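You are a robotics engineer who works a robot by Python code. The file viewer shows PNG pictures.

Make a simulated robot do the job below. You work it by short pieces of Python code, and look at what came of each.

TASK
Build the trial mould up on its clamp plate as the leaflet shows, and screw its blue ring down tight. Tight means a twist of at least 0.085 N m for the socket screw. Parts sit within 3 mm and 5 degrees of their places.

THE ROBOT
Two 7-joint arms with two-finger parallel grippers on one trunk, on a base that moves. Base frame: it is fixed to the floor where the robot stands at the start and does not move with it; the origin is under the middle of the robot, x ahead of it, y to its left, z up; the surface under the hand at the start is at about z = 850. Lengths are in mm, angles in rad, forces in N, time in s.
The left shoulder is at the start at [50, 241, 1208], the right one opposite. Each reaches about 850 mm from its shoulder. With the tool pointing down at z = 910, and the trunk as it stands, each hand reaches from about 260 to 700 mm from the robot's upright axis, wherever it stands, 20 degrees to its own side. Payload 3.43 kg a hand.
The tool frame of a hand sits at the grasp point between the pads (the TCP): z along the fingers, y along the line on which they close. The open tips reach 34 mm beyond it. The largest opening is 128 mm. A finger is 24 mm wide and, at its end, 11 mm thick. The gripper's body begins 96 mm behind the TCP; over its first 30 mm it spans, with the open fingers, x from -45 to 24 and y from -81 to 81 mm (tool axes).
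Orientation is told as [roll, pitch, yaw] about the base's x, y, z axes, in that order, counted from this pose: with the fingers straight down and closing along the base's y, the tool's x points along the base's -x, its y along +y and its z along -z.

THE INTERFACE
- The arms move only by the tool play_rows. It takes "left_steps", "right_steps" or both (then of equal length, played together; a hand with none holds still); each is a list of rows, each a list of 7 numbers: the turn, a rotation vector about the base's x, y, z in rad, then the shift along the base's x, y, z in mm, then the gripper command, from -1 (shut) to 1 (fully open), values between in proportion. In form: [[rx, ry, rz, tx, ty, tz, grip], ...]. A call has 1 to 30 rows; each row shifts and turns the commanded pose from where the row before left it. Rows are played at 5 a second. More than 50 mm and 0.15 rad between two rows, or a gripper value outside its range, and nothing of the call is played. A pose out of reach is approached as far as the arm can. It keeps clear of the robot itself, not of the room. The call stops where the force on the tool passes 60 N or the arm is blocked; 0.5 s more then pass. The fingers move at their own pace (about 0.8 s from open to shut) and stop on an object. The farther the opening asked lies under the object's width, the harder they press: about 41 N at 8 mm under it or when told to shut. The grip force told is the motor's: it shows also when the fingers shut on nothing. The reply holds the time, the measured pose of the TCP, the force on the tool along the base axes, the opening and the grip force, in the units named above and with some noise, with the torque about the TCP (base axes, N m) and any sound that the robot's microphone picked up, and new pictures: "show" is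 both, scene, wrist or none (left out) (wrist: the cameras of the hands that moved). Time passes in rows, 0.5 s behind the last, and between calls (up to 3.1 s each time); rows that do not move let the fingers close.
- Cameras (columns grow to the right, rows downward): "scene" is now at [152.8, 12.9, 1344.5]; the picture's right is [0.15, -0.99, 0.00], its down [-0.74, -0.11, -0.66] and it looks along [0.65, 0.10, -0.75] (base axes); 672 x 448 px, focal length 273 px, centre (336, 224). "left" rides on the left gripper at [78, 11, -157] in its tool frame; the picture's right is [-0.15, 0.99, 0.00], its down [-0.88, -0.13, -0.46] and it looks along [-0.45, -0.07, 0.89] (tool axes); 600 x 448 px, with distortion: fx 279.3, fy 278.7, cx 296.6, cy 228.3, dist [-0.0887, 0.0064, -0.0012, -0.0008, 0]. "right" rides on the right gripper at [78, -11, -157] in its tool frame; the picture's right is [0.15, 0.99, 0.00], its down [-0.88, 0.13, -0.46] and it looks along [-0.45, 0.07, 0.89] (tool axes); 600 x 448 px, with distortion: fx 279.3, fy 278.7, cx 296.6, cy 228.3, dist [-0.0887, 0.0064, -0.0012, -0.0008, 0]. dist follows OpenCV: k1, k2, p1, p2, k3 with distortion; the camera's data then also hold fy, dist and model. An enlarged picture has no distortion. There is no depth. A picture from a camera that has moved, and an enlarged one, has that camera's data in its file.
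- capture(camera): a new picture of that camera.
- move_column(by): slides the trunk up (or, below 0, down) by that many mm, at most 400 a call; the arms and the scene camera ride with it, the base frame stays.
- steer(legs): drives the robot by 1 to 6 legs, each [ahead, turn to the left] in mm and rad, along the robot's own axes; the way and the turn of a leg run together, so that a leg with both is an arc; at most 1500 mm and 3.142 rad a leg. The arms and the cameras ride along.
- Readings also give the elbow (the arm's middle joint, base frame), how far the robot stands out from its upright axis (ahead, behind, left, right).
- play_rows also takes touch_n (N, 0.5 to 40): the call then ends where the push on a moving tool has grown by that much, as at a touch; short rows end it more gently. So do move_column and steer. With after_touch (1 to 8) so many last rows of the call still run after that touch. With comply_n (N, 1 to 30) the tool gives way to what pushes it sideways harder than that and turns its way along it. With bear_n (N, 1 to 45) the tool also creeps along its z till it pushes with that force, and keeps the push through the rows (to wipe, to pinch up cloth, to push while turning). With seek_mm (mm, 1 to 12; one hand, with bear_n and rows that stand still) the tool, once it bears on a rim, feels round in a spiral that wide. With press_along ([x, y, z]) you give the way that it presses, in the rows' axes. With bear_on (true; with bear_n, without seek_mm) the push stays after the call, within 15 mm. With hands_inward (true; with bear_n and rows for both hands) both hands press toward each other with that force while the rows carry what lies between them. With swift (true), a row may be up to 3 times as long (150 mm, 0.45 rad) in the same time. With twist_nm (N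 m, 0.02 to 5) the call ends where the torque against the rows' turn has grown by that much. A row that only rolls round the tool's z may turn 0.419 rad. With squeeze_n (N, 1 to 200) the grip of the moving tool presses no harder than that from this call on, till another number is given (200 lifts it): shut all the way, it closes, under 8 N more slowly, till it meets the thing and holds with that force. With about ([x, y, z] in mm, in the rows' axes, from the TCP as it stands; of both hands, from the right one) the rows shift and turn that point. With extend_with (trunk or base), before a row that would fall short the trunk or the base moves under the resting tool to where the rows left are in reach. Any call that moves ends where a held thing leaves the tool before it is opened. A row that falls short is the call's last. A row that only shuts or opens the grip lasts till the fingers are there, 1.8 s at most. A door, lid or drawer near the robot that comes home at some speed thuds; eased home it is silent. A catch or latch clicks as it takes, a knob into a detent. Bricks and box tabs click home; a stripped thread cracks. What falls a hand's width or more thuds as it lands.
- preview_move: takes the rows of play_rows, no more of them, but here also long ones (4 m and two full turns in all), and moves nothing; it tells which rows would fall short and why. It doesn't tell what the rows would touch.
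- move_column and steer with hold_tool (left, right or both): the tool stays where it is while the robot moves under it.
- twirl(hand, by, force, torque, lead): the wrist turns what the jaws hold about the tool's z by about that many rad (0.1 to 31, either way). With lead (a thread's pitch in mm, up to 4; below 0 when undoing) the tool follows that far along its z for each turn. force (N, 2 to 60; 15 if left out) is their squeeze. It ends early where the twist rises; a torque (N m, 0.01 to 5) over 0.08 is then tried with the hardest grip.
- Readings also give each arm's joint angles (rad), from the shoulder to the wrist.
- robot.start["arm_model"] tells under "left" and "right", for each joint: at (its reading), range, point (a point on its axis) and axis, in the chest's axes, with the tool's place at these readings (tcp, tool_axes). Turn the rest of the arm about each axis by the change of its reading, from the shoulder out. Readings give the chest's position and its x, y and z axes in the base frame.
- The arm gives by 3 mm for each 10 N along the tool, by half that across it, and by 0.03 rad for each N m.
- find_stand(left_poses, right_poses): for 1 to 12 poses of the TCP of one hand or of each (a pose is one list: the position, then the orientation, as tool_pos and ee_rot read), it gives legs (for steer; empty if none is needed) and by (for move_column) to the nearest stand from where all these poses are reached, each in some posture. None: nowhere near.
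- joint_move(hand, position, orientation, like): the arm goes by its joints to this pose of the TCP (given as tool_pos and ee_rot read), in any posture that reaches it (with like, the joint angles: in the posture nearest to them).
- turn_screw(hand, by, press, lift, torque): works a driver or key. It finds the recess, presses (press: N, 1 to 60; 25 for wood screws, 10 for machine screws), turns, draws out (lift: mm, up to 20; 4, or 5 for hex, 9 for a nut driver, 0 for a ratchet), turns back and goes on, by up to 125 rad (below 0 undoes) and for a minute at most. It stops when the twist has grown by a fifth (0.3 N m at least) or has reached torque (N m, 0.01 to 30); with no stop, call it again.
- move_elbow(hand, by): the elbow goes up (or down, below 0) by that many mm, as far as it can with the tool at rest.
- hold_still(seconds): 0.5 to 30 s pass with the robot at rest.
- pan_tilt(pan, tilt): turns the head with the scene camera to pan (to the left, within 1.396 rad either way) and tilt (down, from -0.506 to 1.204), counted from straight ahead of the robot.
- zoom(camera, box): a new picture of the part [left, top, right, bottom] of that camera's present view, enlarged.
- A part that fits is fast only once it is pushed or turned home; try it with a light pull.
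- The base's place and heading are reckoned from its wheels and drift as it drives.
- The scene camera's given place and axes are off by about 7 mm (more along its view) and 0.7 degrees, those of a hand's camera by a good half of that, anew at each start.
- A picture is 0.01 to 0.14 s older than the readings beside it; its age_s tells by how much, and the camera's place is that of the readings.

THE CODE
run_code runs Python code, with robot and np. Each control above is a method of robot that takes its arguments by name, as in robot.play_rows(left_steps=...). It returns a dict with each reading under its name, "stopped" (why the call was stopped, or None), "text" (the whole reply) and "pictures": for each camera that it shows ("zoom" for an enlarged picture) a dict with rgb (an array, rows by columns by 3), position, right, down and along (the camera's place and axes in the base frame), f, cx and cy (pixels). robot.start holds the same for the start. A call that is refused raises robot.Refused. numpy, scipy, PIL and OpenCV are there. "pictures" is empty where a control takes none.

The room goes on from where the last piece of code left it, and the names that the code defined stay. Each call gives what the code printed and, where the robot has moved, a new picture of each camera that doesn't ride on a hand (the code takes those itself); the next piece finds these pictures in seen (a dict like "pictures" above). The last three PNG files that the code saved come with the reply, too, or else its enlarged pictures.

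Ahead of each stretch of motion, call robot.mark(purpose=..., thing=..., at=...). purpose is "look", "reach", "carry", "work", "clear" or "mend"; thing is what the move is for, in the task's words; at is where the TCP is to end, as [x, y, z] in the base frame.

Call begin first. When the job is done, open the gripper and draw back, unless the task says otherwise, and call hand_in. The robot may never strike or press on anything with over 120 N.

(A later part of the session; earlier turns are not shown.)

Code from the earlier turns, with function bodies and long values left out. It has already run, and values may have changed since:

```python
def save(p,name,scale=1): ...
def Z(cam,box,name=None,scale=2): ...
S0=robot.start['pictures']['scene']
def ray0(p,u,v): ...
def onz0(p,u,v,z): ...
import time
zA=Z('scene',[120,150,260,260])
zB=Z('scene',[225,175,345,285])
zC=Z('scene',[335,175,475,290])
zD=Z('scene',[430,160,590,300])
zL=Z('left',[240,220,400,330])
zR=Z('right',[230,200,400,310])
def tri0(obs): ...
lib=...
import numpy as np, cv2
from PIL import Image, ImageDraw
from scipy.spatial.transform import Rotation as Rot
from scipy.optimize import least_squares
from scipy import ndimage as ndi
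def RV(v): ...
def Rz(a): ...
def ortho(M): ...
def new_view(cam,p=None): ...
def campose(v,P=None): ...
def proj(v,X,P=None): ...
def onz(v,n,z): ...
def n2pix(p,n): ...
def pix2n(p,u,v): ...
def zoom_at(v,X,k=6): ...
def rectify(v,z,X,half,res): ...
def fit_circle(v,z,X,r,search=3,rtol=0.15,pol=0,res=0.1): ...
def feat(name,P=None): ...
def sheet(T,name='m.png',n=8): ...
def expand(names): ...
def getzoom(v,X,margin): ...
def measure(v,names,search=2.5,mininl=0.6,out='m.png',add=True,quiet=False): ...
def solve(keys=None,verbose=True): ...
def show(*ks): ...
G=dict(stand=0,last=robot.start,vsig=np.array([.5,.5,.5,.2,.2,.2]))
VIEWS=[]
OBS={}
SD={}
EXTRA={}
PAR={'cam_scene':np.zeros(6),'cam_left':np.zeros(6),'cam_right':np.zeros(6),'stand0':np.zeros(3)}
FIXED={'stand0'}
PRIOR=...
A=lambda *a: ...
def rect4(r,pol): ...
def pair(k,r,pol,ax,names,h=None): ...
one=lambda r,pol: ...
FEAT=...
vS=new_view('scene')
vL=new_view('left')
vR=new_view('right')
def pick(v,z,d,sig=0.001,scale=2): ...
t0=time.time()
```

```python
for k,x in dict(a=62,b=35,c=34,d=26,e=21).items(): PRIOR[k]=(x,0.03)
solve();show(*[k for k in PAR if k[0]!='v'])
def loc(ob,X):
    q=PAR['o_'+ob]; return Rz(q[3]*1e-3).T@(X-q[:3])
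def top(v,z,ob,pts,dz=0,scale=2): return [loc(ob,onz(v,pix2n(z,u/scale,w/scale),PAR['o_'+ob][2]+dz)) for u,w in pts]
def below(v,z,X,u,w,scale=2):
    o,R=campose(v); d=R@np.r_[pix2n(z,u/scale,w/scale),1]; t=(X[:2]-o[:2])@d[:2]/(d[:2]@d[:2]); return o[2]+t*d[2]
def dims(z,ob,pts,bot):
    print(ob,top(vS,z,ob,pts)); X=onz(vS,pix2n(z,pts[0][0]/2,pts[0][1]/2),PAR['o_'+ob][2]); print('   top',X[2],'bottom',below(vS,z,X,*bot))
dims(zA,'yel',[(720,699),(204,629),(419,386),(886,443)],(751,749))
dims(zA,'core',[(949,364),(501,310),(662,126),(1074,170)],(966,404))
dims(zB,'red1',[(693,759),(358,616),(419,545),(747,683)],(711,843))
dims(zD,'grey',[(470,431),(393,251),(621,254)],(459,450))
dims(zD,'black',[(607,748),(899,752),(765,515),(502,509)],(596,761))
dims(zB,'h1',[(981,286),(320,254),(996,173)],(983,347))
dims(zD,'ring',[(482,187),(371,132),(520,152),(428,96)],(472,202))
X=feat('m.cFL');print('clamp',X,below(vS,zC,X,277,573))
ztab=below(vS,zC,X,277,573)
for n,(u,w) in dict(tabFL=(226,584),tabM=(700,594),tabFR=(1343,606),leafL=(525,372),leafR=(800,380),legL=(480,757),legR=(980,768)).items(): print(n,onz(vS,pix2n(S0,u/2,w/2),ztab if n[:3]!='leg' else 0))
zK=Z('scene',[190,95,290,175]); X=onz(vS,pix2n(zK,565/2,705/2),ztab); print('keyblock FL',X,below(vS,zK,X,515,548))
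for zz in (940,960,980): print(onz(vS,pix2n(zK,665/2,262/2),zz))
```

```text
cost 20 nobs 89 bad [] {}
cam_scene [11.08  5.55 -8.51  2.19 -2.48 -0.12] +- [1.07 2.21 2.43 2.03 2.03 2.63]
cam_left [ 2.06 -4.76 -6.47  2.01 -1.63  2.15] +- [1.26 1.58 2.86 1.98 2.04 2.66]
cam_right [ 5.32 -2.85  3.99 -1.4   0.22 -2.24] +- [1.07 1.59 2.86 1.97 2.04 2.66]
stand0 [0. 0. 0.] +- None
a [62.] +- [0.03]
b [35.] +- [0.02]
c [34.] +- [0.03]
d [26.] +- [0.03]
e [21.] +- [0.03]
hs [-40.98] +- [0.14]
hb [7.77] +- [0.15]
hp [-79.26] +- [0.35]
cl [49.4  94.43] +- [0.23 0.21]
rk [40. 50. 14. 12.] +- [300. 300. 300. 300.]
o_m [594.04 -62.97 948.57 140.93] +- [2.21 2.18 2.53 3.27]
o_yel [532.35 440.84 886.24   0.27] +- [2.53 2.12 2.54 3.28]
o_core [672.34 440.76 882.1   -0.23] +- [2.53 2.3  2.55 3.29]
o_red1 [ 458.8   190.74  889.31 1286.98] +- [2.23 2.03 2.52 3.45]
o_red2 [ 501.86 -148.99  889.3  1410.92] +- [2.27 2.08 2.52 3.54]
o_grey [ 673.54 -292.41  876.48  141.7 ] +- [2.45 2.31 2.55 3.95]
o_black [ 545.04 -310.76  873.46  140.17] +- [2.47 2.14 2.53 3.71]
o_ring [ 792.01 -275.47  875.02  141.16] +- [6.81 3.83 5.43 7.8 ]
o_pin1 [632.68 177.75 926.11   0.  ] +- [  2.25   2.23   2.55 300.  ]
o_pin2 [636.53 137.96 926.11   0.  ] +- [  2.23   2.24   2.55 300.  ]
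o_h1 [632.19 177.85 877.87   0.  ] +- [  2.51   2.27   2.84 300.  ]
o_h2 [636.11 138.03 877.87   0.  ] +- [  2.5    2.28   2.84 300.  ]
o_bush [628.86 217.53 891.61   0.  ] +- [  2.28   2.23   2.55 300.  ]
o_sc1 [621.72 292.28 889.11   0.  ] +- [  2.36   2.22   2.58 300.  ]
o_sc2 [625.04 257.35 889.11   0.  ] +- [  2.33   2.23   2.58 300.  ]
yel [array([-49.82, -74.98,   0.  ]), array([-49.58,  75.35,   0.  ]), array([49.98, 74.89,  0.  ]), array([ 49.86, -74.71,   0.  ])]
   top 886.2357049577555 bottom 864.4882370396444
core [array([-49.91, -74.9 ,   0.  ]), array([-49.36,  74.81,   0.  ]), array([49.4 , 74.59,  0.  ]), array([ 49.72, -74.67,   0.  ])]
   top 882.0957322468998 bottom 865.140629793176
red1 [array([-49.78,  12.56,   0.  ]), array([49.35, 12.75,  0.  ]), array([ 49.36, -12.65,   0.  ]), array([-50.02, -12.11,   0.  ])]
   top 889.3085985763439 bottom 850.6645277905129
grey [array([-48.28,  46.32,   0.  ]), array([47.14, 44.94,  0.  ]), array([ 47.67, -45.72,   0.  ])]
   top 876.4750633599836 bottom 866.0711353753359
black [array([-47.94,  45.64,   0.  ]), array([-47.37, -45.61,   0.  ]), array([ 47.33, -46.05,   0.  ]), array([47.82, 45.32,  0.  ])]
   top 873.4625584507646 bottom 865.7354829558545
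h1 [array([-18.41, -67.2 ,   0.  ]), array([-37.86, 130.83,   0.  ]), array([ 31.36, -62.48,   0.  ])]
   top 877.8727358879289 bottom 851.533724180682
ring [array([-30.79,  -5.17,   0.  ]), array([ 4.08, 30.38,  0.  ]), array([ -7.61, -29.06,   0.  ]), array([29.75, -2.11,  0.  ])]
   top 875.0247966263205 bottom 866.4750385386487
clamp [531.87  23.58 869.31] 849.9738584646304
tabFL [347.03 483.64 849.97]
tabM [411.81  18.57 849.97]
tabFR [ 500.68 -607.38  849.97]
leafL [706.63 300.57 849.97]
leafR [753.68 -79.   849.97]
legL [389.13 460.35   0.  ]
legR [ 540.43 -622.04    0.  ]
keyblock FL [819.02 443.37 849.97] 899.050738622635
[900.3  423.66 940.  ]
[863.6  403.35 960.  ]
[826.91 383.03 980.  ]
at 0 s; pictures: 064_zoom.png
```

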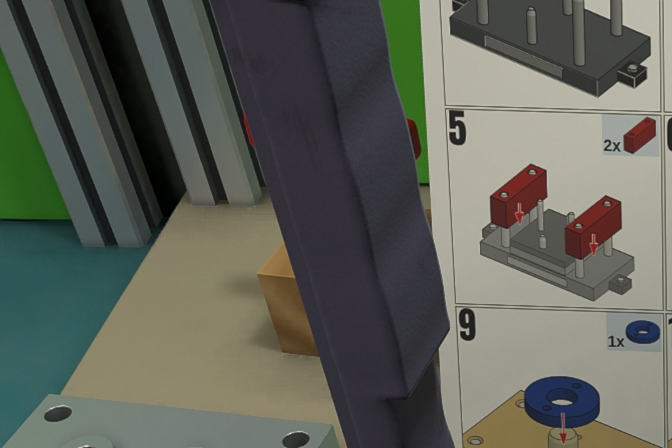

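```python
RP=[[673,-292,900,0,0,.14],[545,-311,900,0,0,.14],[594,-63,905,0,0,.14],[502,-149,905,0,0,-.16],[602,-125,925,0,0,1.71],[792,-275,900,0,0,.14]]
LP=[[632,178,940,0,0,0],[594,-89,950,0,0,0],[459,191,905,0,0,-.28],[672,441,900,0,0,-1.57],[532,441,900,0,0,-1.57],[594,-63,960,0,0,-1.43],[622,292,915,0,0,0]]
print(robot.find_stand(left_poses=LP,right_poses=RP)['text'])
print(robot.find_stand(left_poses=LP+[[850,400,985,0,0,1.57]],right_poses=RP)['text'])
print(robot.find_stand(left_poses=[[850,400,985,0,0,1.57],[594,-63,1080,0,0,0]])['text'])
AM=robot.start['arm_model']
R0=np.diag([-1.,1,-1])
def toolR(rpy): return Rot.from_euler('xyz',rpy).as_matrix()@R0
def fk(h,q):
    m=AM[h];R=np.eye(3);t=np.zeros(3);el=None
    for i in range(7):
        p=np.array(m['point'][i]);Q=RV(np.array(m['axis'][i])*(q[i]-m['at'][i]))
        if i==3: el=R@p+t
        t=t+R@(p-Q@p);R=R@Q
    return R@np.array(m['tcp'])+t,R@np.array(m['tool_axes']).T,el
def ik(h,pos,yaw,base,q0=None,zc=1207):
    m=AM[h];rg=np.array(m['range']);q0=np.array(m['at']) if q0 is None else q0
    B=Rz(base[2]);p=B.T@(np.array(pos)-[base[0],base[1],zc]);Rt=B.T@toolR([0,0,yaw])
    def f(q):
        x,R,_=fk(h,q);return np.r_[x-p,300*Rot.from_matrix(R@Rt.T).as_rotvec(),0.5*(q-q0)[:6]]
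    s=least_squares(f,np.clip(q0,rg[:,0]+.03,rg[:,1]-.03),bounds=(rg[:,0]+.02,rg[:,1]-.02));return s.x,np.linalg.norm(s.fun[:6])
for base in ([150,0,0],[175,0,0]):
    print(base)
    for h,PP in (('right',RP+[[602,-125,925,0,0,-1.43]]),('left',LP+[[672,441,900,0,0,1.57],[594,-63,960,0,0,1.71]])):
        for p in PP:
            q,e=ik(h,p[:3],p[5],base);print(h,p,q,round(e,1))
```

```text
legs: [[0.0, -0.321], [237.2, 0.0], [0.0, 0.321]]
by: -200.0
legs: None
by: None
legs: [[0.0, 0.785], [212.1, 0.0], [0.0, -1.833]]
by: 0.0
[150, 0, 0]
right [673, -292, 900, 0, 0, 0.14] [ 1.46  0.82 -1.63  1.46  1.51 -1.43  0.51] 0.0
right [545, -311, 900, 0, 0, 0.14] [ 1.45  1.18 -1.67  2.02  1.44 -1.4   0.71] 0.0
right [594, -63, 905, 0, 0, 0.14] [ 1.47  0.4  -1.65  1.68  1.46 -1.46  1.15] 0.0
right [502, -149, 905, 0, 0, -0.16] [ 1.44  0.76 -1.67  2.16  1.39 -1.47  1.57] 0.0
right [602, -125, 925, 0, 0, 1.71] [ 1.5   0.58 -1.62  1.75  1.49 -1.49 -0.53] 0.0
right [792, -275, 900, 0, 0, 0.14] [ 1.46  0.33 -1.62  0.56  1.59 -1.44  0.09] 0.0
right [602, -125, 925, 0, 0, -1.43] [ 1.5   0.58 -1.62  1.75  1.49 -1.49  2.61] 0.0
left [632, 178, 940, 0, 0, 0] [ 1.61  0.67 -1.73  1.68  1.59 -1.44  1.  ] 0.0
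left [594, -89, 950, 0, 0, 0] [ 1.62 -0.08 -1.71  1.27  1.67 -1.45  1.34] 0.0
left [459, 191, 905, 0, 0, -0.28] [ 1.54  0.94 -1.8   2.35  1.37 -1.4   1.15] 0.0
left [672, 441, 900, 0, 0, -1.57] [ 1.55  1.   -1.78  1.25  1.63 -1.35 -1.33] 0.0
left [532, 441, 900, 0, 0, -1.57] [ 1.62  1.44 -1.85  1.87  1.51 -1.35 -1.13] 0.0
left [594, -63, 960, 0, 0, -1.43] [ 1.64  0.01 -1.7   1.37  1.67 -1.46 -0.08] 0.0
left [622, 292, 915, 0, 0, 0] [ 1.59  0.95 -1.77  1.72  1.55 -1.39  0.77] 0.0
left [672, 441, 900, 0, 0, 1.57] [ 1.55  1.   -1.78  1.25  1.63 -1.35  1.81] 0.0
left [594, -63, 960, 0, 0, 1.71] [ 1.9  -0.07 -2.04  1.37  2.03 -1.19  2.98] 0.0
[175, 0, 0]
right [673, -292, 900, 0, 0, 0.14] [ 1.46  0.89 -1.63  1.59  1.5  -1.42  0.57] 0.0
right [545, -311, 900, 0, 0, 0.14] [ 1.45  1.24 -1.68  2.11  1.42 -1.4   0.75] 0.0
right [594, -63, 905, 0, 0, 0.14] [ 1.46  0.43 -1.65  1.78  1.45 -1.47  1.23] 0.0
right [502, -149, 905, 0, 0, -0.16] [ 1.44  0.78 -1.68  2.25  1.37 -1.48  1.65] 0.0
right [602, -125, 925, 0, 0, 1.71] [ 1.49  0.61 -1.62  1.86  1.48 -1.5  -0.46] 0.0
right [792, -275, 900, 0, 0, 0.14] [ 1.47  0.48 -1.62  0.85  1.56 -1.44  0.24] 0.0
right [602, -125, 925, 0, 0, -1.43] [ 1.49  0.61 -1.62  1.86  1.48 -1.5   2.68] 0.0
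left [632, 178, 940, 0, 0, 0] [ 1.62  0.72 -1.73  1.79  1.58 -1.44  1.07] 0.0
left [594, -89, 950, 0, 0, 0] [ 1.63 -0.06 -1.71  1.38  1.65 -1.45  1.43] 0.0
left [459, 191, 905, 0, 0, -0.28] [ 1.53  0.96 -1.82  2.44  1.34 -1.41  1.22] 0.0
left [672, 441, 900, 0, 0, -1.57] [ 1.56  1.09 -1.79  1.39  1.61 -1.35 -1.28] 0.0
left [532, 441, 900, 0, 0, -1.57] [ 1.63  1.52 -1.86  1.96  1.48 -1.35 -1.12] 0.0
left [594, -63, 960, 0, 0, -1.43] [ 1.64  0.03 -1.69  1.48  1.66 -1.46  0.01] 0.0
left [622, 292, 915, 0, 0, 0] [ 1.59  1.01 -1.77  1.83  1.53 -1.39  0.82] 0.0
left [672, 441, 900, 0, 0, 1.57] [ 1.56  1.09 -1.79  1.39  1.61 -1.35  1.86] 0.0
left [594, -63, 960, 0, 0, 1.71] [ 2.05 -0.13 -2.18  1.48  2.21 -1.04  2.98] 0.0
at 0 s; pictures: scene
```

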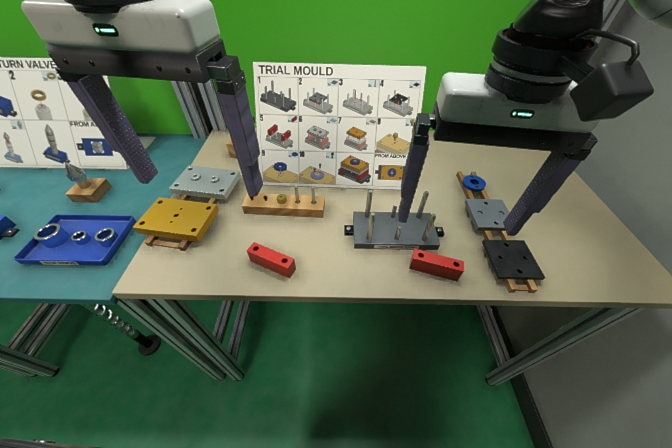

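```python
def tool(h,st=None):
    st=st or G['last']; return np.array(st[h+'_tool_pos'],float),toolR(st[h+'_ee_rot'])
def tipsheet(v,h,name):
    p,R=tool(h,v['state']);w=v['state'][h+'_grip_width'];zs=[];T=[]
    for s in (-1,1):
        z=zoom_at(v,p+R@A(0,s*w/2,28));zs.append(z);T.append(Image.fromarray((255*(z['rgb']/255.)**.6).astype(np.uint8)))
    sheet(T,name);return zs
tR=tipsheet(vR,'right','a.png');tL=tipsheet(vL,'left','b.png');tS=tipsheet(vS,'right','c.png')
for h,v,zs in (('right',vR,tR),('left',vL,tL),('right',vS,tS)):
    p,R=tool(h)
    for s,z in zip((-1,1),zs): print(h,s,[n2pix(z,proj(v,p+R@A(x,s*64,34)))+[(s>0)*z['rgb'].shape[1],0] for x in (-12,12)])
for h,v in (('right',vR),('left',vL)):
    p,R=tool(h);print(R.T@(v['pos']-p),np.round(R.T@v['R'],4).T.tolist())
```

```text
right -1 [array([318.58, 297.41]), array([319.68, 118.05])]
right 1 [array([856.78, 285.35]), array([907.71, 119.54])]
left -1 [array([344.55, 285.7 ]), array([292.1 , 116.86])]
left 1 [array([879.66, 297.65]), array([879.53, 115.68])]
right -1 [array([309.36, 202.68]), array([337.17, 283.48])]
right 1 [array([1001.62,  205.41]), array([1003.56,  280.61])]
[  76.1  -10.9 -157.7] [[0.1462, 0.9893, -0.0007], [-0.8805, 0.1298, -0.4559], [-0.4509, 0.0672, 0.89]]
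[  76.92   10.6  -157.09] [[-0.1467, 0.9892, 0.0005], [-0.881, -0.1304, -0.4548], [-0.4498, -0.0671, 0.8906]]
at 0 s; pictures: a.png, b.png, c.png
```

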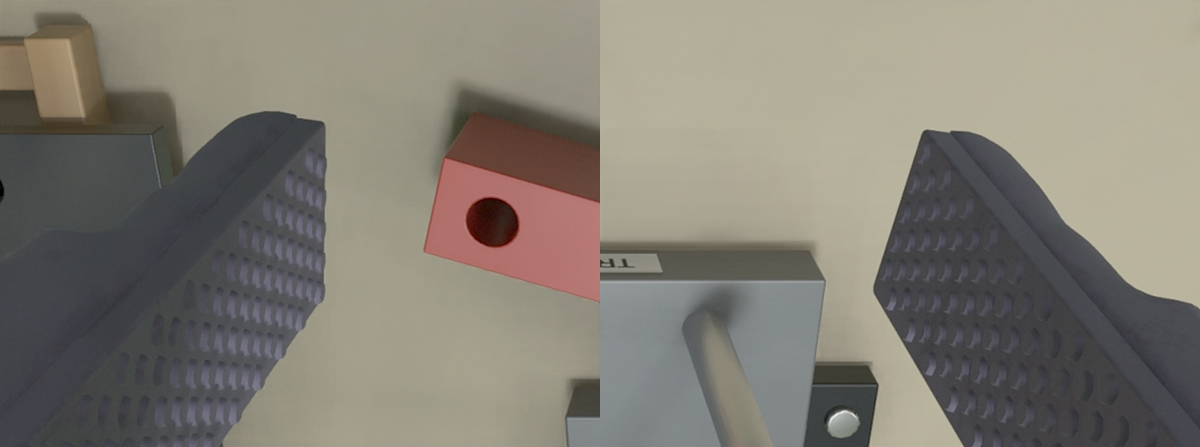

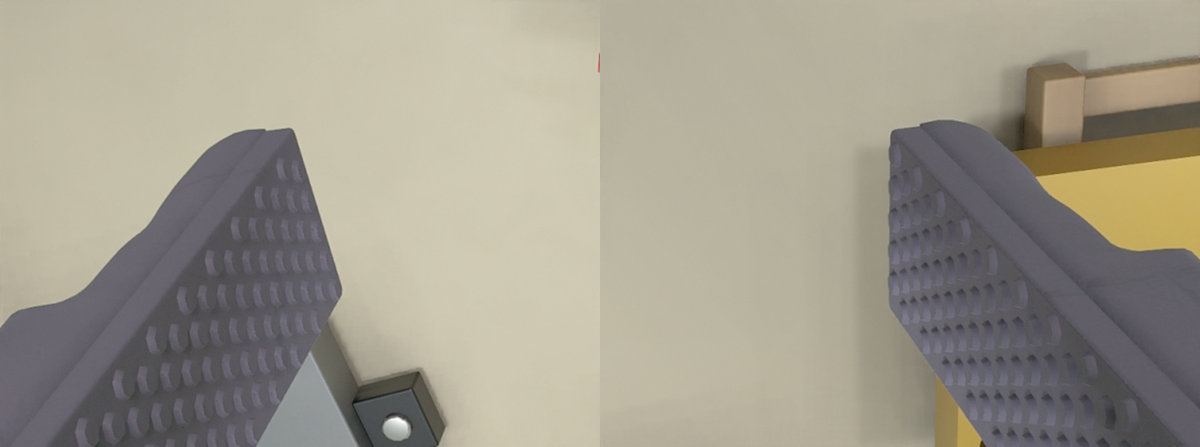

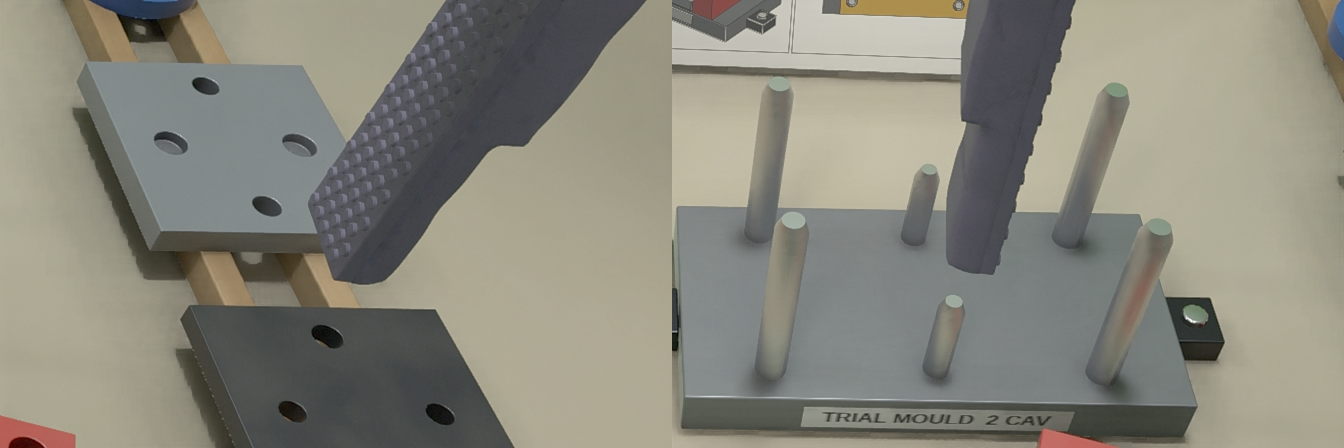

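```python
TIPS={'right':[(pix2n(tR[0],324,296),-1,-1),(pix2n(tR[0],325,122),1,-1),(pix2n(tR[1],273,291),-1,1),(pix2n(tR[1],324,130),1,1)],
      'left':[(pix2n(tL[0],342,293),-1,-1),(pix2n(tL[0],292,128),1,-1),(pix2n(tL[1],290,305),-1,1),(pix2n(tL[1],291,130),1,1)]}
LOG=[]
def done(r,h=None,full=False):
    G['last']=r;LOG.append({k:v for k,v in r.items() if k!='pictures'})
    if full: print(r['text']);return r
    for a in ([h] if h else ['left','right']):
        print('t',r['t'],a,'pos',r[a+'_tool_pos'],'rot',list(map(float,r[a+'_ee_rot'])),'F',r[a+'_wrist_force'],'T',r[a+'_ft_torque'],'w',r[a+'_grip_width'],'gf',r[a+'_finger_force'],'base',r['robot x, y, heading'],'chest',r['chest position'])
    ex={k:v for k,v in r.items() if k not in robot.start}
    if r['stopped'] or ex: print('   stopped:',r['stopped'],ex)
    return r
robot.mark(purpose='reach',thing='the grey ejector plate of the trial mould',at=[580,-113,1109])
r=done(robot.steer(legs=[[155,0]]),full=True)
G['stand']=1;PAR['stand1']=np.zeros(3);FIXED={'stand1'};PRIOR['stand0']=(0,A(5,5,10))
vS1=new_view('scene');vL1=new_view('left');vR1=new_view('right')
for h,v in (('right',vR1),('left',vL1)):
    p,R=tool(h);print(R.T@(v['pos']-p),np.round(R.T@v['R'],4).T.tolist())
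save(vL1['pic'],'a.png');save(vR1['pic'],'b.png')
```

```text
t: 1.7
left_tool_pos: [537.0, 211.4, 1161.9]
left_ee_rot: [-0.001, -0.001, 0.004]
left_wrist_force: [1.2, 0.0, -0.1]
left_ft_torque: [0.04, 0.05, 0.02]
left_grip_width: 128.0
left_finger_force: 0.1
left_joint angles: [2.018, 0.85, -1.485, 1.897, 2.0, -1.862, 1.127]
left_elbow: [398.3, 460.2, 1301.6]
right_tool_pos: [575.6, -111.9, 1109.4]
right_ee_rot: [0.0, 0.0, 0.002]
right_wrist_force: [0.5, -0.2, 0.1]
right_ft_torque: [-0.02, 0.01, -0.02]
right_grip_width: 128.0
right_finger_force: 0.0
right_joint angles: [1.796, 0.539, -1.414, 1.756, 1.817, -1.799, 1.26]
right_elbow: [468.3, -381.8, 1272.8]
trunk travel left (down, up): [-379.0, 22.0]
robot x, y, heading: [146.6, 1.5, -0.001]
stands out: [471.0, 280.0, 523.0, 445.0]
chest position: [149.4, 0.1, 1207.1]
chest axes: [[1.0, 0.0011, -0.0005], [-0.0011, 1.0, 0.0], [0.0005, 0.0, 1.0]]
head pan, tilt: [0.154, 0.846]
[  77.02  -11.25 -155.9 ] [[0.1461, 0.9893, -0.0009], [-0.8813, 0.1298, -0.4545], [-0.4495, 0.0672, 0.8908]]
[  76.9    11.85 -156.99] [[-0.1459, 0.9893, 0.0006], [-0.8805, -0.1296, -0.456], [-0.4511, -0.067, 0.89]]
at 2 s; pictures: scene, a.png, b.png
```

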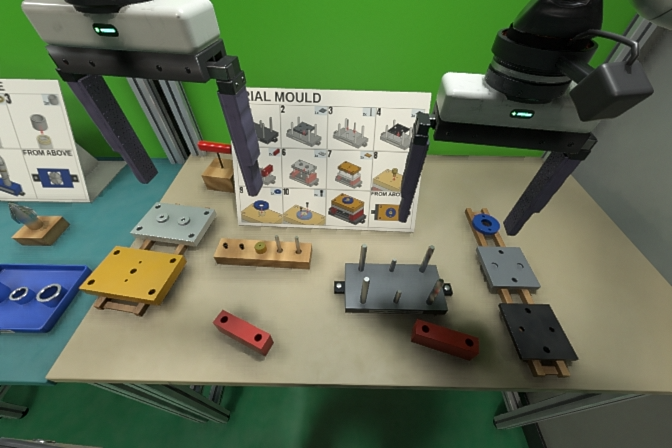

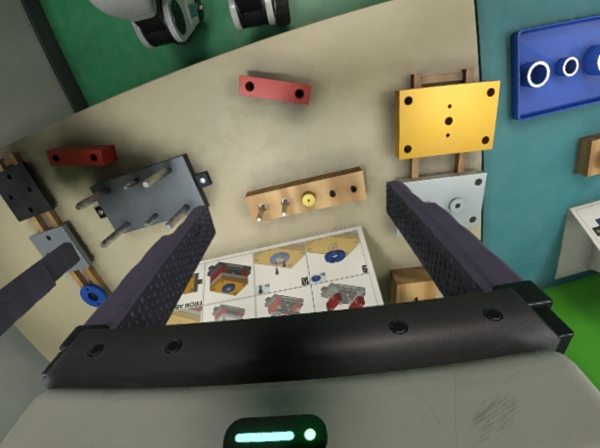

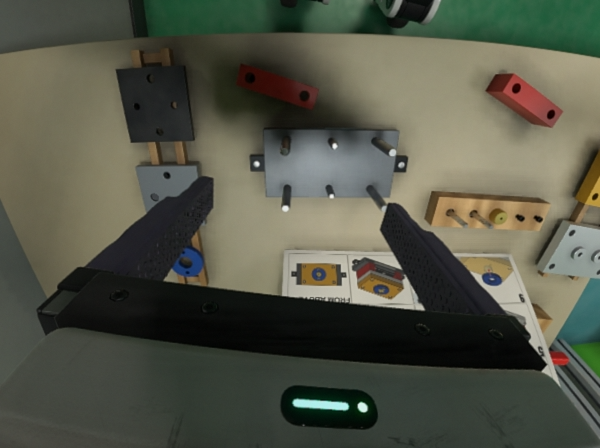

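```python
NOM={}
for h,s in (('left',1),('right',-1)):
    NOM[h]=(A(77.7,s*11.45,-157),ortho(np.array([[-s*0.1462,0.9893,0],[-0.8808,-s*0.1300,-0.4553],[-0.4504,-s*0.0668,0.8903]]).T))
def mount(h,P=None):
    P=P or PAR; e=P['cam_'+h]; o,R=NOM[h]; return o+R@e[3:],R@RV(e[:3]*1e-3)
def vtool(v,P=None):
    o,R=campose(v,P); mo,mR=mount(v['cam'],P); Rt=R@mR.T; return o-Rt@mo,Rt
def rpy(R): return Rot.from_matrix(R@R0).as_euler('xyz')
PAR['tip']=A(11.5,64,34);PRIOR['tip']=(A(11.5,64.3,33.8),A(1,.4,.4))
def tipres(P,h):
    o,R=mount(h,P);t=P['tip'];r=[]
    for n,i,j in TIPS[h]:
        c=(A(i*t[0],j*t[1],t[2])-o)@R;r+=list((c[:2]/c[2]-n)/0.0012)
    return np.array(r)
EXTRA['tipL']=lambda P:tipres(P,'left');EXTRA['tipR']=lambda P:tipres(P,'right')
G['vsig']=A(1,1,1,.6,.6,.6)
for ob,f,r in [('yel',k,6.25) for k in ('FL','FR','BL','BR','C')]+[('core',k,6.4) for k in ('FL','FR','BL','BR')]+[('pin1','C',2.8),('pin2','C',2.8),('sc1','C',4.7),('sc2','C',4.7),('ring','C',12),('core','L',4.5),('core','R',4.5)]:
    a=FEAT[ob][f];FEAT[ob][f]=(a[0],r,a[2])
measure(vS1,['red1','red2','yel.FL','black.F'],search=8,out=None);solve()
measure(vS1,['m','yel','core.FL','core.FR','core.BL','core.BR','red1','red2','grey','black','ring','pin1','pin2','bush','sc1','sc2'],out='a.png')
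measure(vL1,['red1','red2','yel','core.FL','pin1','pin2','bush','sc1','sc2','m','black.F','grey.F','ring'],out='b.png',search=4)
measure(vR1,['m','red1','red2','black','grey.F','ring.C','ring.B','core.FR','core.BR','bush'],out='c.png',search=4)
solve();show(*PAR)
```

```text
view 3 scene red1.F d(-3.7,0.5) r6.48; red1.B d(-3.7,0.4) r6.49; red2.F d(-3.7,0.4) r6.43; red2.B d(-3.8,0.4) r6.45; yel.FL d(-3.6,0.4) r6.22; black.F d(-3.9,0.5) r5.39
cost 26 nobs 95 bad [] {}
view 3 scene m.FL d(-0.1,0.0) r4.06; m.FR d(-0.1,0.1) r3.94; m.BL d(-0.1,0.0) r4.03; m.BR d(-0.1,0.1) r4.01; m.sF d(-0.1,0.1) r3.03; m.sB d(-0.1,0.0) r3.02; yel.FL d(-0.0,-0.0) r6.23; yel.FR d(-0.1,-0.0) r6.23; yel.BL d(0.0,-0.0) r6.21; yel.BR d(-0.1,-0.0) r6.22; yel.C d(-0.0,-0.0) r6.12; yel.sF d(-0.1,-0.0) r2.93; yel.sB d(-0.0,-0.1) r2.92; core.FL d(-0.1,-0.0) r6.35; core.FR d(-0.1,-0.0) r6.41; core.BL d(-0.1,0.0) r6.31; core.BR d(-0.1,0.0) r6.36; red1.F d(0.0,0.0) r6.48; red1.B d(-0.0,0.0) r6.48; red2.F d(0.0,-0.0) r6.43; red2.B d(-0.0,-0.0) r6.46; grey.F d(0.0,0.0) r5.39; grey.B d(0.0,-0.0) r5.35; grey.R d(-0.1,0.1) r6.57; grey.L d(-0.1,0.1) r6.59; black.F d(-0.0,0.0) r5.39; black.B d(-0.1,0.1) r5.39; black.R d(-0.0,0.1) r4.58; ring.C d(0.0,0.0) r12.08; ring.F d(0.0,0.1) r3.24; ring.B d(0.0,0.0) r3.24; pin1.C d(-0.0,-0.0) r2.79; pin2.C d(-0.1,-0.1) r2.81; bush.C d(0.0,0.0) r1.93; bush.O d(-0.1,-0.1) r10.44; sc1.C d(-0.1,-0.1) r4.68; sc2.C d(-0.0,0.0) r4.67
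view 4 left red1.F d(1.0,-0.2) r6.54; red1.B d(1.0,-0.3) r6.52; red2.F d(1.4,0.3) r6.37; red2.B d(1.3,0.3) r6.37; yel.FL d(0.3,-1.0) r6.26; yel.FR d(0.5,-0.7) r6.27; yel.BL d(0.4,-0.8) r6.27; yel.BR d(0.4,-0.6) r6.27; yel.C d(0.3,-0.8) r6.16; yel.sF d(0.4,-0.8) r2.98; yel.sB d(0.4,-0.7) r2.98; core.FL d(0.2,-0.7) r6.51; pin1.C d(0.6,-0.1) r2.84; pin2.C d(0.7,0.0) r2.84; bush.C d(0.7,-0.2) r1.91; bush.O d(0.6,-0.2) r10.49; sc1.C d(0.6,-0.3) r4.70; sc2.C d(0.8,-0.1) r4.68; m.FL d(0.9,0.2) r4.03; m.FR d(1.0,0.6) r3.97; m.BL d(0.8,0.3) r4.01; m.BR d(1.0,0.4) r3.99; m.sF d(1.1,0.3) r3.00; m.sB d(1.1,0.3) r3.03; black.F d(1.7,0.7) r5.26; grey.F d(1.6,0.7) r5.35; ring.C d(1.6,0.6) r12.09; ring.F d(1.6,0.7) r3.26; ring.B d(1.6,0.6) r3.26
view 5 right m.FL d(-1.2,-0.4) r4.02; m.FR d(-1.1,0.2) r3.97; m.BL d(-1.6,-0.3) r3.98; m.BR d(-1.5,0.1) r4.02; m.sF d(-1.2,-0.1) r3.08; m.sB d(-1.4,-0.1) r3.06; red1.F d(-1.0,-0.8) r6.49; red1.B d(-1.1,-1.0) r6.51; red2.F d(-0.7,0.0) r6.37; red2.B d(-1.5,-1.0) r5.67; black.F d(-0.8,0.7) r5.62; black.B d(-1.1,0.9) r5.64; black.R d(-0.9,0.8) r4.71; black.L d(-1.0,0.7) r4.93; grey.F d(-1.0,0.7) r5.43; ring.C d(-1.5,0.7) r12.11; ring.B d(-1.6,0.7) r3.30; core.FR d(-1.9,-1.3) r6.44; core.BR d(-2.1,-1.3) r6.38; bush.C d(-1.6,-0.9) r1.96; bush.O d(-1.6,-1.0) r10.44
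cost 68 nobs 176 bad [((5, 'red2.B'), 13.1)] {}
cam_scene [ 10.92   3.02 -11.15   4.32  -2.07   1.19] +- [0.92 1.09 1.12 0.63 0.73 1.22]
cam_left [ 3.31 -3.59 -8.8   0.37 -1.88  3.14] +- [0.94 0.92 1.11 0.23 0.3  1.18]
cam_right [ 5.27 -1.14  0.74 -2.73  1.53 -1.06] +- [0.91 0.91 1.11 0.23 0.3  1.2 ]
stand0 [-3.66 -0.26  0.25] +- [0.51 0.6  0.79]
a [61.99] +- [0.02]
b [35.] +- [0.02]
c [33.99] +- [0.02]
d [26.01] +- [0.02]
e [21.01] +- [0.02]
hs [-40.99] +- [0.09]
hb [7.79] +- [0.15]
hp [-79.26] +- [0.33]
cl [49.39 94.43] +- [0.23 0.2 ]
rk [40. 50. 14. 12.] +- [300. 300. 300. 300.]
o_m [591.43 -63.5  947.23 144.71] +- [0.62 0.43 1.15 1.28]
o_yel [527.81 439.95 885.07   3.48] +- [0.78 0.46 1.16 1.3 ]
o_core [667.75 440.39 880.87   3.36] +- [0.78 0.48 1.17 1.37]
o_red1 [ 455.29  189.72  888.01 1290.22] +- [0.63 0.44 1.15 1.46]
o_red2 [ 499.58 -149.91  888.01 1415.55] +- [0.66 0.44 1.15 1.62]
o_grey [ 671.95 -292.77  874.94  145.21] +- [0.75 0.49 1.17 1.96]
o_black [ 543.3  -311.41  872.16  145.01] +- [0.75 0.46 1.16 1.69]
o_ring [ 790.58 -275.47  873.34  143.96] +- [0.75 0.56 1.18 3.3 ]
o_pin1 [629.22 177.33 924.74   0.  ] +- [  0.64   0.44   1.17 300.  ]
o_pin2 [633.22 137.56 924.73   0.  ] +- [  0.63   0.44   1.17 300.  ]
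o_h1 [628.69 177.44 876.54   0.  ] +- [  1.31   0.62   1.73 300.  ]
o_h2 [632.74 137.64 876.54   0.  ] +- [  1.32   0.61   1.73 300.  ]
o_bush [625.25 217.09 890.27   0.  ] +- [  0.65   0.44   1.16 300.  ]
o_sc1 [617.93 291.86 887.6    0.  ] +- [  0.69   0.45   1.18 300.  ]
o_sc2 [621.45 256.99 887.6    0.  ] +- [  0.68   0.45   1.18 300.  ]
v0 [-0.01  0.18  0.14 -0.03 -0.03  0.02] +- [0.74 0.76 0.77 0.5  0.48 0.46]
v1 [-0.59  0.27 -0.82  0.29  0.21  0.32] +- [0.75 0.71 0.76 0.42 0.44 0.39]
v2 [ 0.51  0.03  0.23 -0.21 -0.8   0.47] +- [0.74 0.72 0.76 0.42 0.43 0.39]
stand1 [0. 0. 0.] +- None
v3 [ 0.14 -0.14 -0.28  0.09  0.   -0.02] +- [0.74 0.76 0.77 0.49 0.48 0.46]
v4 [ 0.76 -0.2   0.52  0.11 -0.34 -0.55] +- [0.76 0.72 0.76 0.42 0.43 0.39]
v5 [-0.28 -0.29  0.21 -0.18  0.79 -0.3 ] +- [0.74 0.72 0.76 0.42 0.43 0.39]
tip [11.6  64.43 33.78] +- [0.11 0.35 0.4 ]
at 2 s; pictures: a.png, b.png, c.png
```

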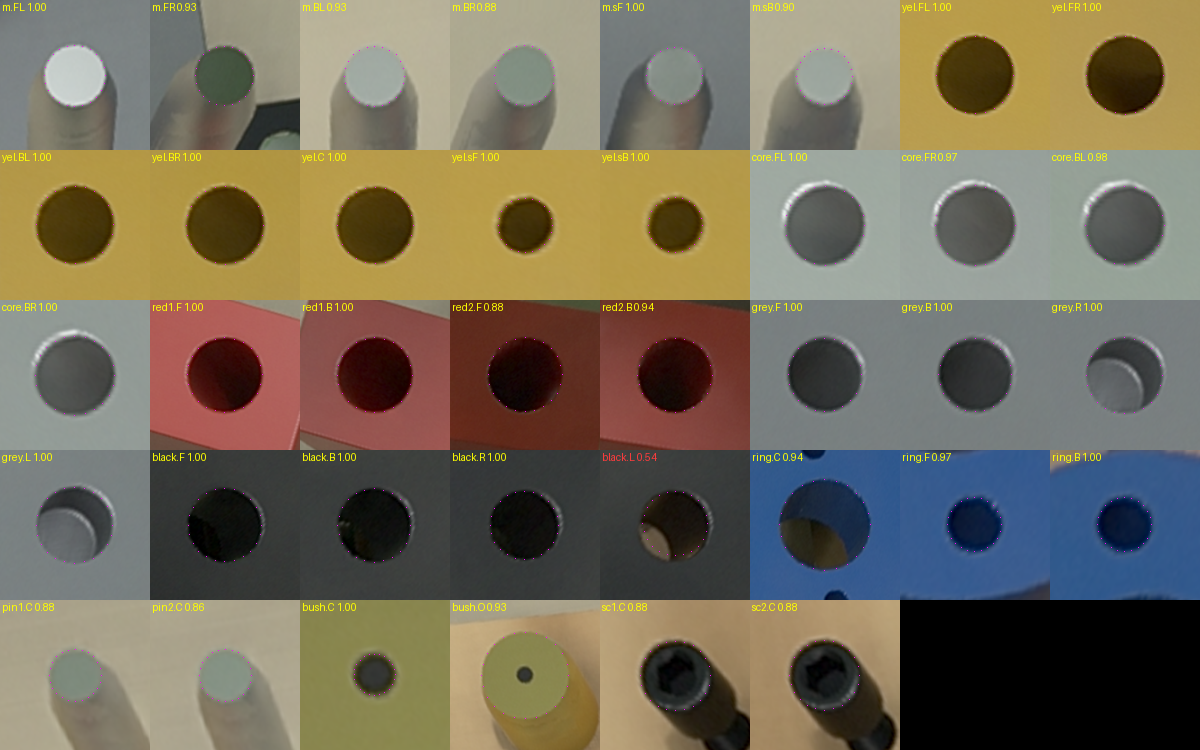

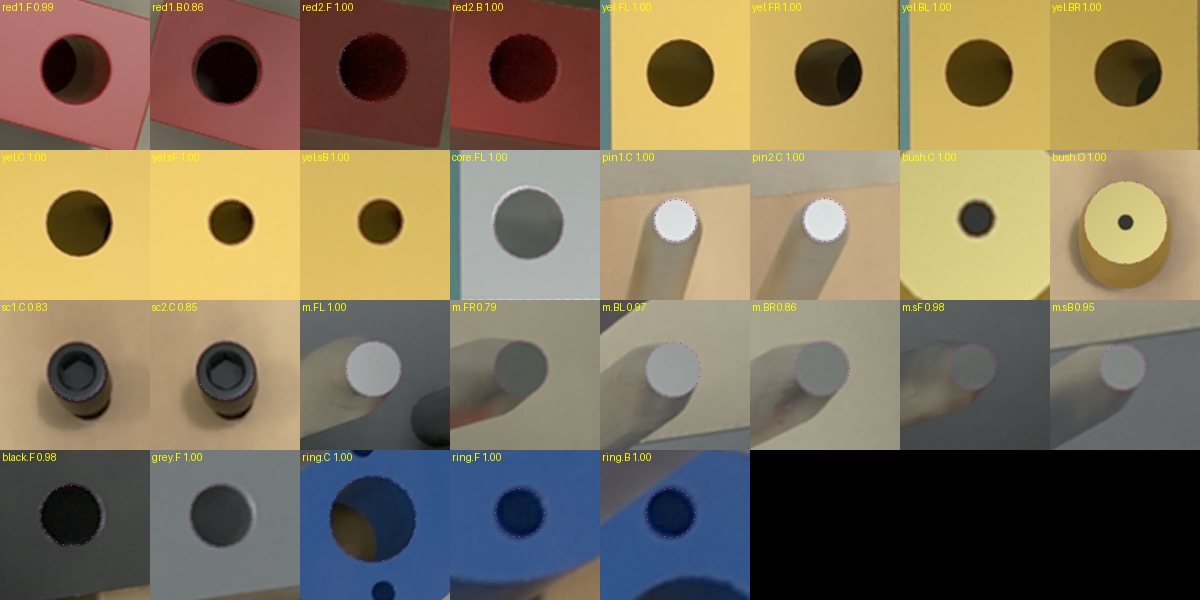

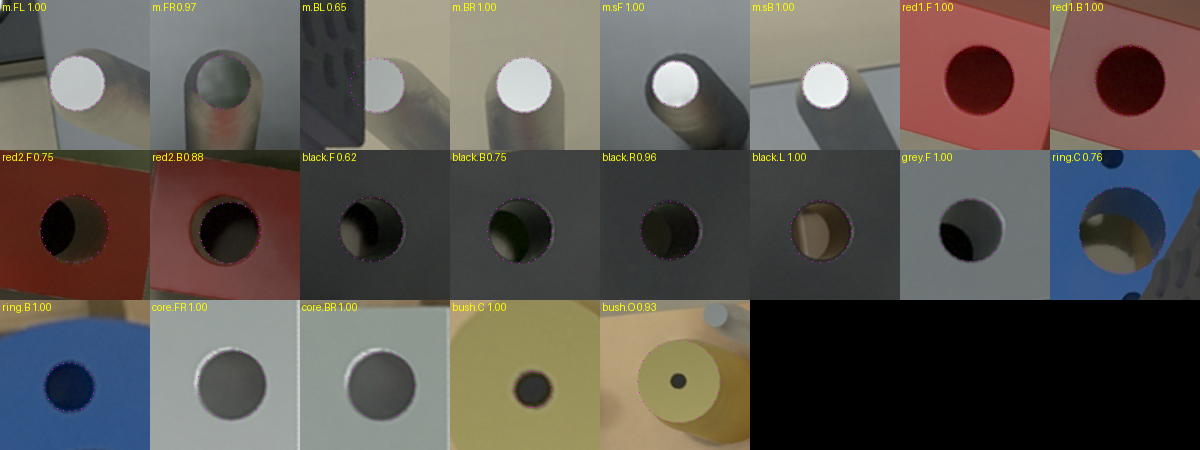

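```python
del OBS[(5,'red2.B')]
zK1=Z('scene',[170,125,282,200],'a.png');zKL=Z('left',[360,235,460,310],'b.png');zP=Z('left',[240,160,370,235],'c.png')
lib2=r'''
def gcmd(w): return float(np.clip(2*w/128-1,-1,1))
GRIP={'left':1.0,'right':1.0}
def make_rows(p0,R0_,pts,R1=None,grip=None,g0=1.0,step=40,rnd=40,rot=(0.0,1.0),gr=(0.0,0.8),n=None,rstep=0.13):
    P=[np.array(p0,float)]+[np.array(p,float) for p in pts]; C=[P[0]]
    rn=list(rnd) if hasattr(rnd,'__len__') else [rnd]*len(P)
    for i in range(1,len(P)-1):
        a,b=P[i-1]-P[i],P[i+1]-P[i]; la,lb=np.linalg.norm(a),np.linalg.norm(b)
        qa=P[i]+a/la*min(rn[i-1],la*(0.5 if i>1 else 1)); qb=P[i]+b/lb*min(rn[i-1],lb*(0.5 if i<len(P)-2 else 1))
        for t in np.linspace(0,1,12): C.append((1-t)**2*qa+2*t*(1-t)*P[i]+t*t*qb)
    C.append(P[-1]); C=np.array(C); s=np.r_[0,np.cumsum(np.linalg.norm(np.diff(C,axis=0),axis=1)+1e-9)]; L=s[-1]
    rv=np.zeros(3) if R1 is None else Rot.from_matrix(R1@R0_.T).as_rotvec()
    m=n or 1
    while True:
        w=np.minimum(1,np.minimum(np.arange(m)+1,m-np.arange(m))/2.6); u=np.r_[0,np.cumsum(w)]/w.sum()
        X=np.stack([np.interp(u*L,s,C[:,k]) for k in range(3)],1); f=np.clip((u-rot[0])/(rot[1]-rot[0]),0,1)
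        if np.diff(u).max()*L<=step and np.diff(f).max()*np.linalg.norm(rv)<=rstep: break
        m+=1
    g1=g0 if grip is None else gcmd(grip); gg=g0+(g1-g0)*np.clip((u[1:]-gr[0])/(gr[1]-gr[0]),0,1)
    if abs(g1-g0)<0.3: gg=np.where(u[1:]>gr[0],g1,g0)
    return np.c_[np.diff(f)[:,None]*rv,np.diff(X,axis=0),gg]
def now(h):
    for v in VIEWS[::-1]:
        if v['state'] is not G['last']: break
        if v['cam']==h and any(k[0]==v['id'] for k in OBS): return vtool(v)
    p,R=tool(h); return p+G.get('bias_'+h,0),R
def plan(h,pts,yaw=None,R=None,**k):
    p,Rn=now(h)
    if yaw is not None: R=toolR([0,0,yaw])
    pts=[p+np.array(q[1:],float) if isinstance(q[0],str) else q for q in pts]
    return make_rows(p,Rn,pts,R,g0=GRIP[h],**k)
def play(left=None,right=None,full=False,**k):
    d={h:np.array(x,float) for h,x in (('left',left),('right',right)) if x is not None}
    n=max(len(x) for x in d.values())
    for h,x in d.items():
        if len(x)<n: d[h]=np.r_[x,np.tile(np.r_[np.zeros(6),x[-1,6]],(n-len(x),1))]
    for i in range(0,n,30):
        r=robot.play_rows(**{h+'_steps':x[i:i+30].tolist() for h,x in d.items()},**k)
        for h,x in d.items(): GRIP[h]=float(x[i:i+30][-1,6])
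        done(r,list(d)[0] if len(d)==1 else None,full=full)
        if r['stopped']: break
    return r
def still(h,n=1,w=None): return np.tile(np.r_[np.zeros(6),GRIP[h] if w is None else gcmd(w)],(n,1))
def look(h,names,search=2.5,out='m.png',pic=None,full=True,**k):
    v=new_view(h)
    if pic: save(v['pic'],pic,1.5)
    measure(v,names,search=search,out=out,**k); solve(None if full else ['v%d'%v['id']])
    if h!='scene':
        p,R=vtool(v); p2,R2=tool(h); print('  tool by camera',p,np.round(rpy(R),4).tolist(),'minus reading',p-p2,np.round(1e3*(rpy(R)-rpy(R2)),1))
    return v
def yawof(ob): return PAR['o_'+ob][3]*1e-3
def posof(ob): return PAR['o_'+ob][:3].copy()
'''
open('lib2.py','w').write(lib2);exec(lib2)
solve()
for h in ('left','right'): print(now(h)[0],rpy(now(h)[1])*1e3,tool(h)[0])
```

```text
cost 56 nobs 175 bad [] {}
[ 537.27  211.92 1162.23] [-1.36 -1.    3.71] [ 537.   211.4 1161.9]
[ 576.75 -111.75 1108.87] [0.46 0.73 1.62] [ 575.6 -111.9 1109.4]
at 2 s; pictures: a.png, b.png, c.png
```

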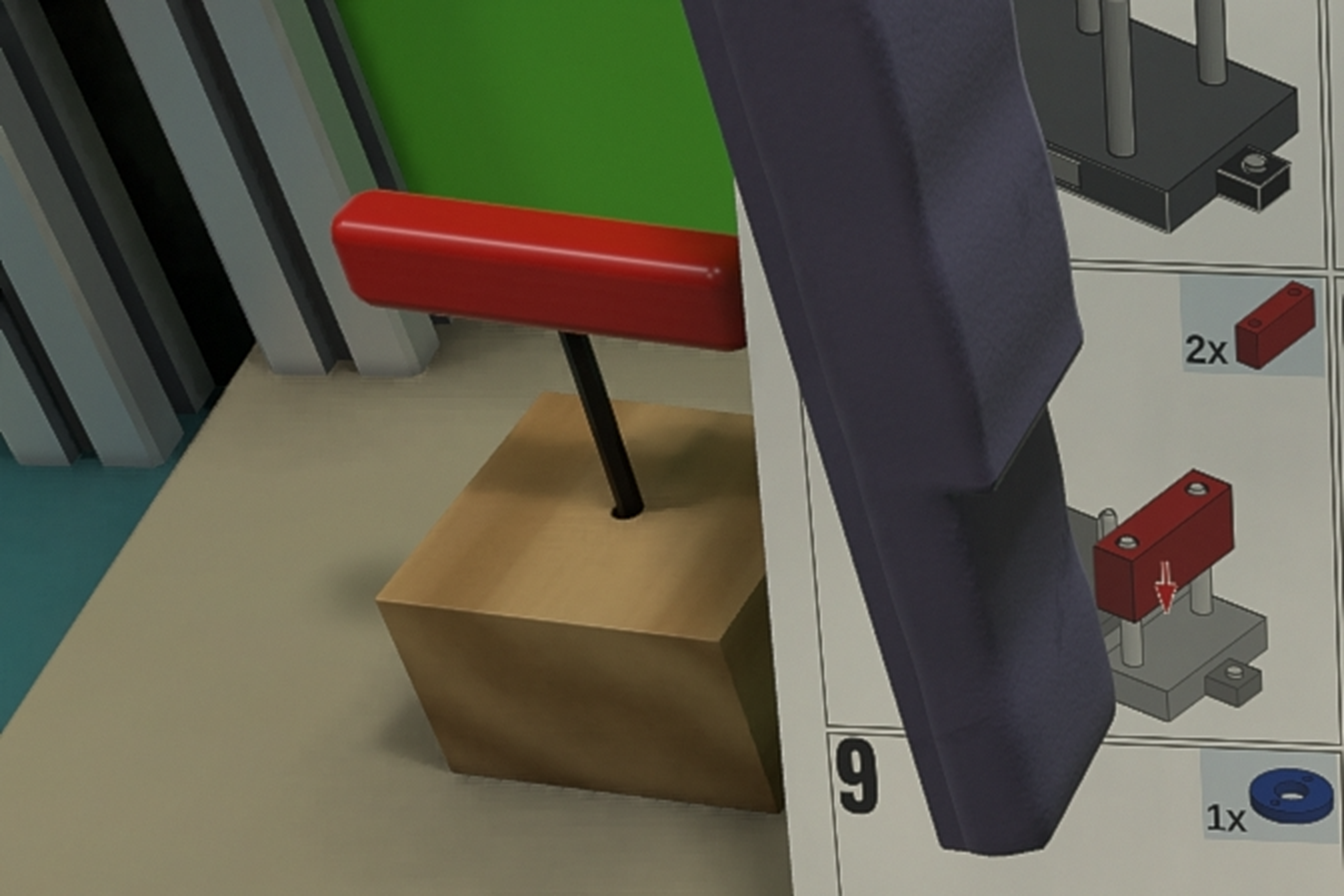

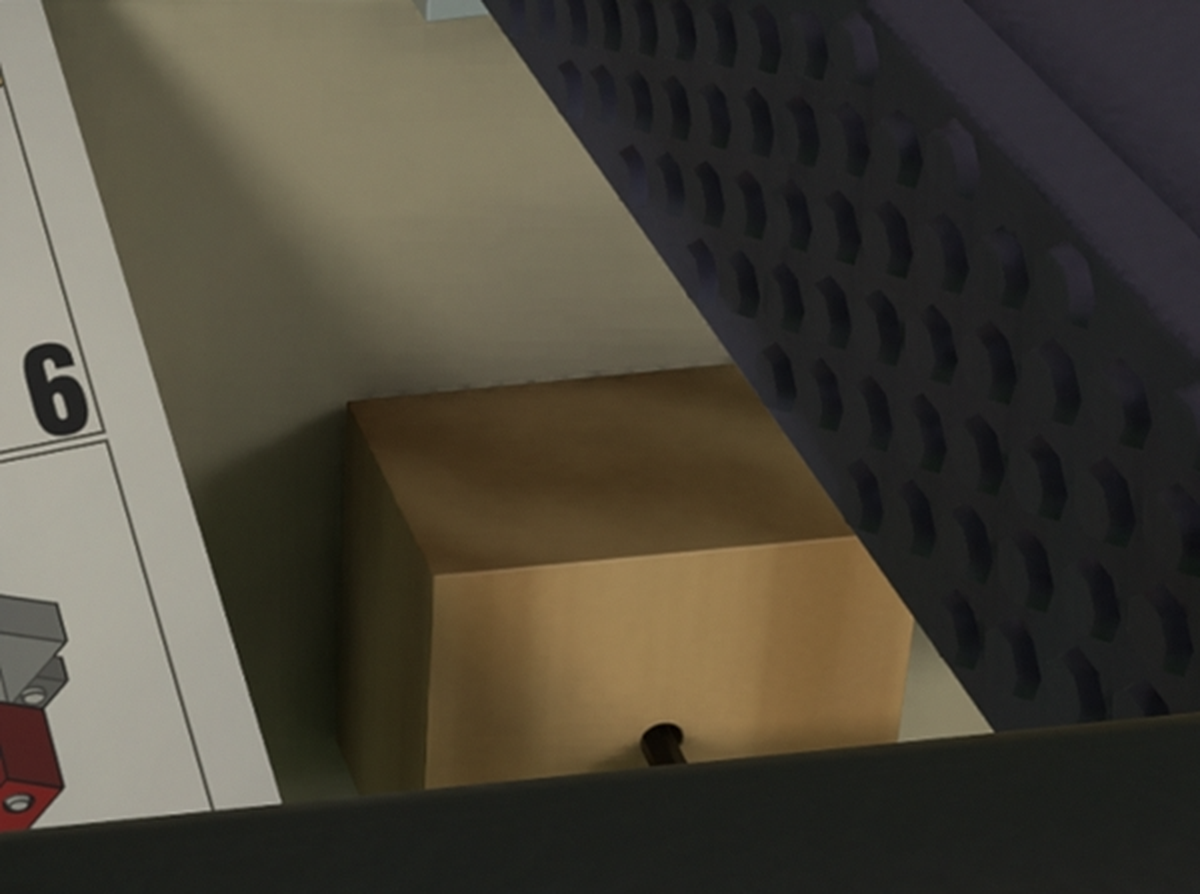

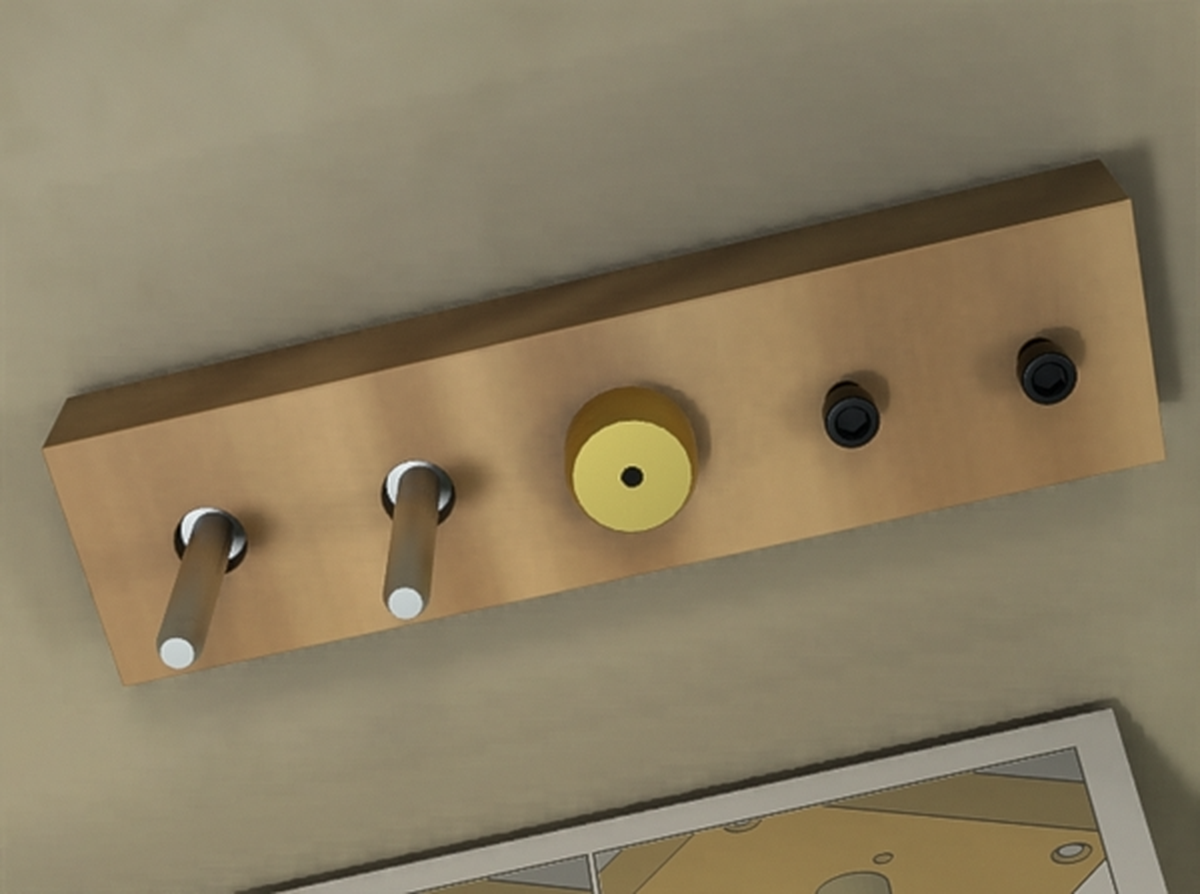

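```python
g=posof('grey')
robot.mark(purpose='reach',thing='grey plate (step 2)',at=(g+[0,0,24]).tolist())
rows=plan('right',[g+[0,0,110],g+[0,0,48]],yaw=yawof('grey'),grip=110)
print(len(rows),robot.preview_move(right_steps=rows.tolist())['text'])
play(right=rows)
v=look('right',['grey','black.B','black.L','black.R','black.F','m.FR','m.sF','m.FL'],pic='a.png')
show('o_grey','cam_right')
```

```text
10 every row is in reach
t 4.2 right pos [671.5, -292.4, 923.6] rot [0.0, 0.0, 0.149] F [0.0, 0.2, -0.1] T [0.0, 0.02, -0.01] w 109.9 gf 0.2 base [147.1, 1.5, -0.001] chest [150.1, 0.9, 1205.7]
   stopped: None {"right joints allow a turn about the tool's z of": [2.443, -3.491]}
view 6 right grey.F d(-0.1,-0.1) r5.65; grey.B d(-0.0,-0.2) r5.49; grey.R d(-0.0,-0.3) r6.55; grey.L d(-0.1,-0.3) r6.59; black.B d(-0.2,-0.5) r5.68; black.L d(-0.2,-0.6) r4.88
cost 63 nobs 181 bad [] {}
  tool by camera [ 672.39 -292.46  923.34] [0.0002, -0.0008, 0.1487] minus reading [ 0.89 -0.06 -0.26] [ 0.2 -0.8 -0.3]
o_grey [ 671.93 -292.83  874.95  144.62] +- [0.62 0.39 1.14 1.46]
cam_right [ 5.32 -1.32  1.23 -2.7   1.53 -0.96] +- [0.86 0.87 1.01 0.22 0.29 1.18]
at 4 s; pictures: scene, a.png, m.png
```

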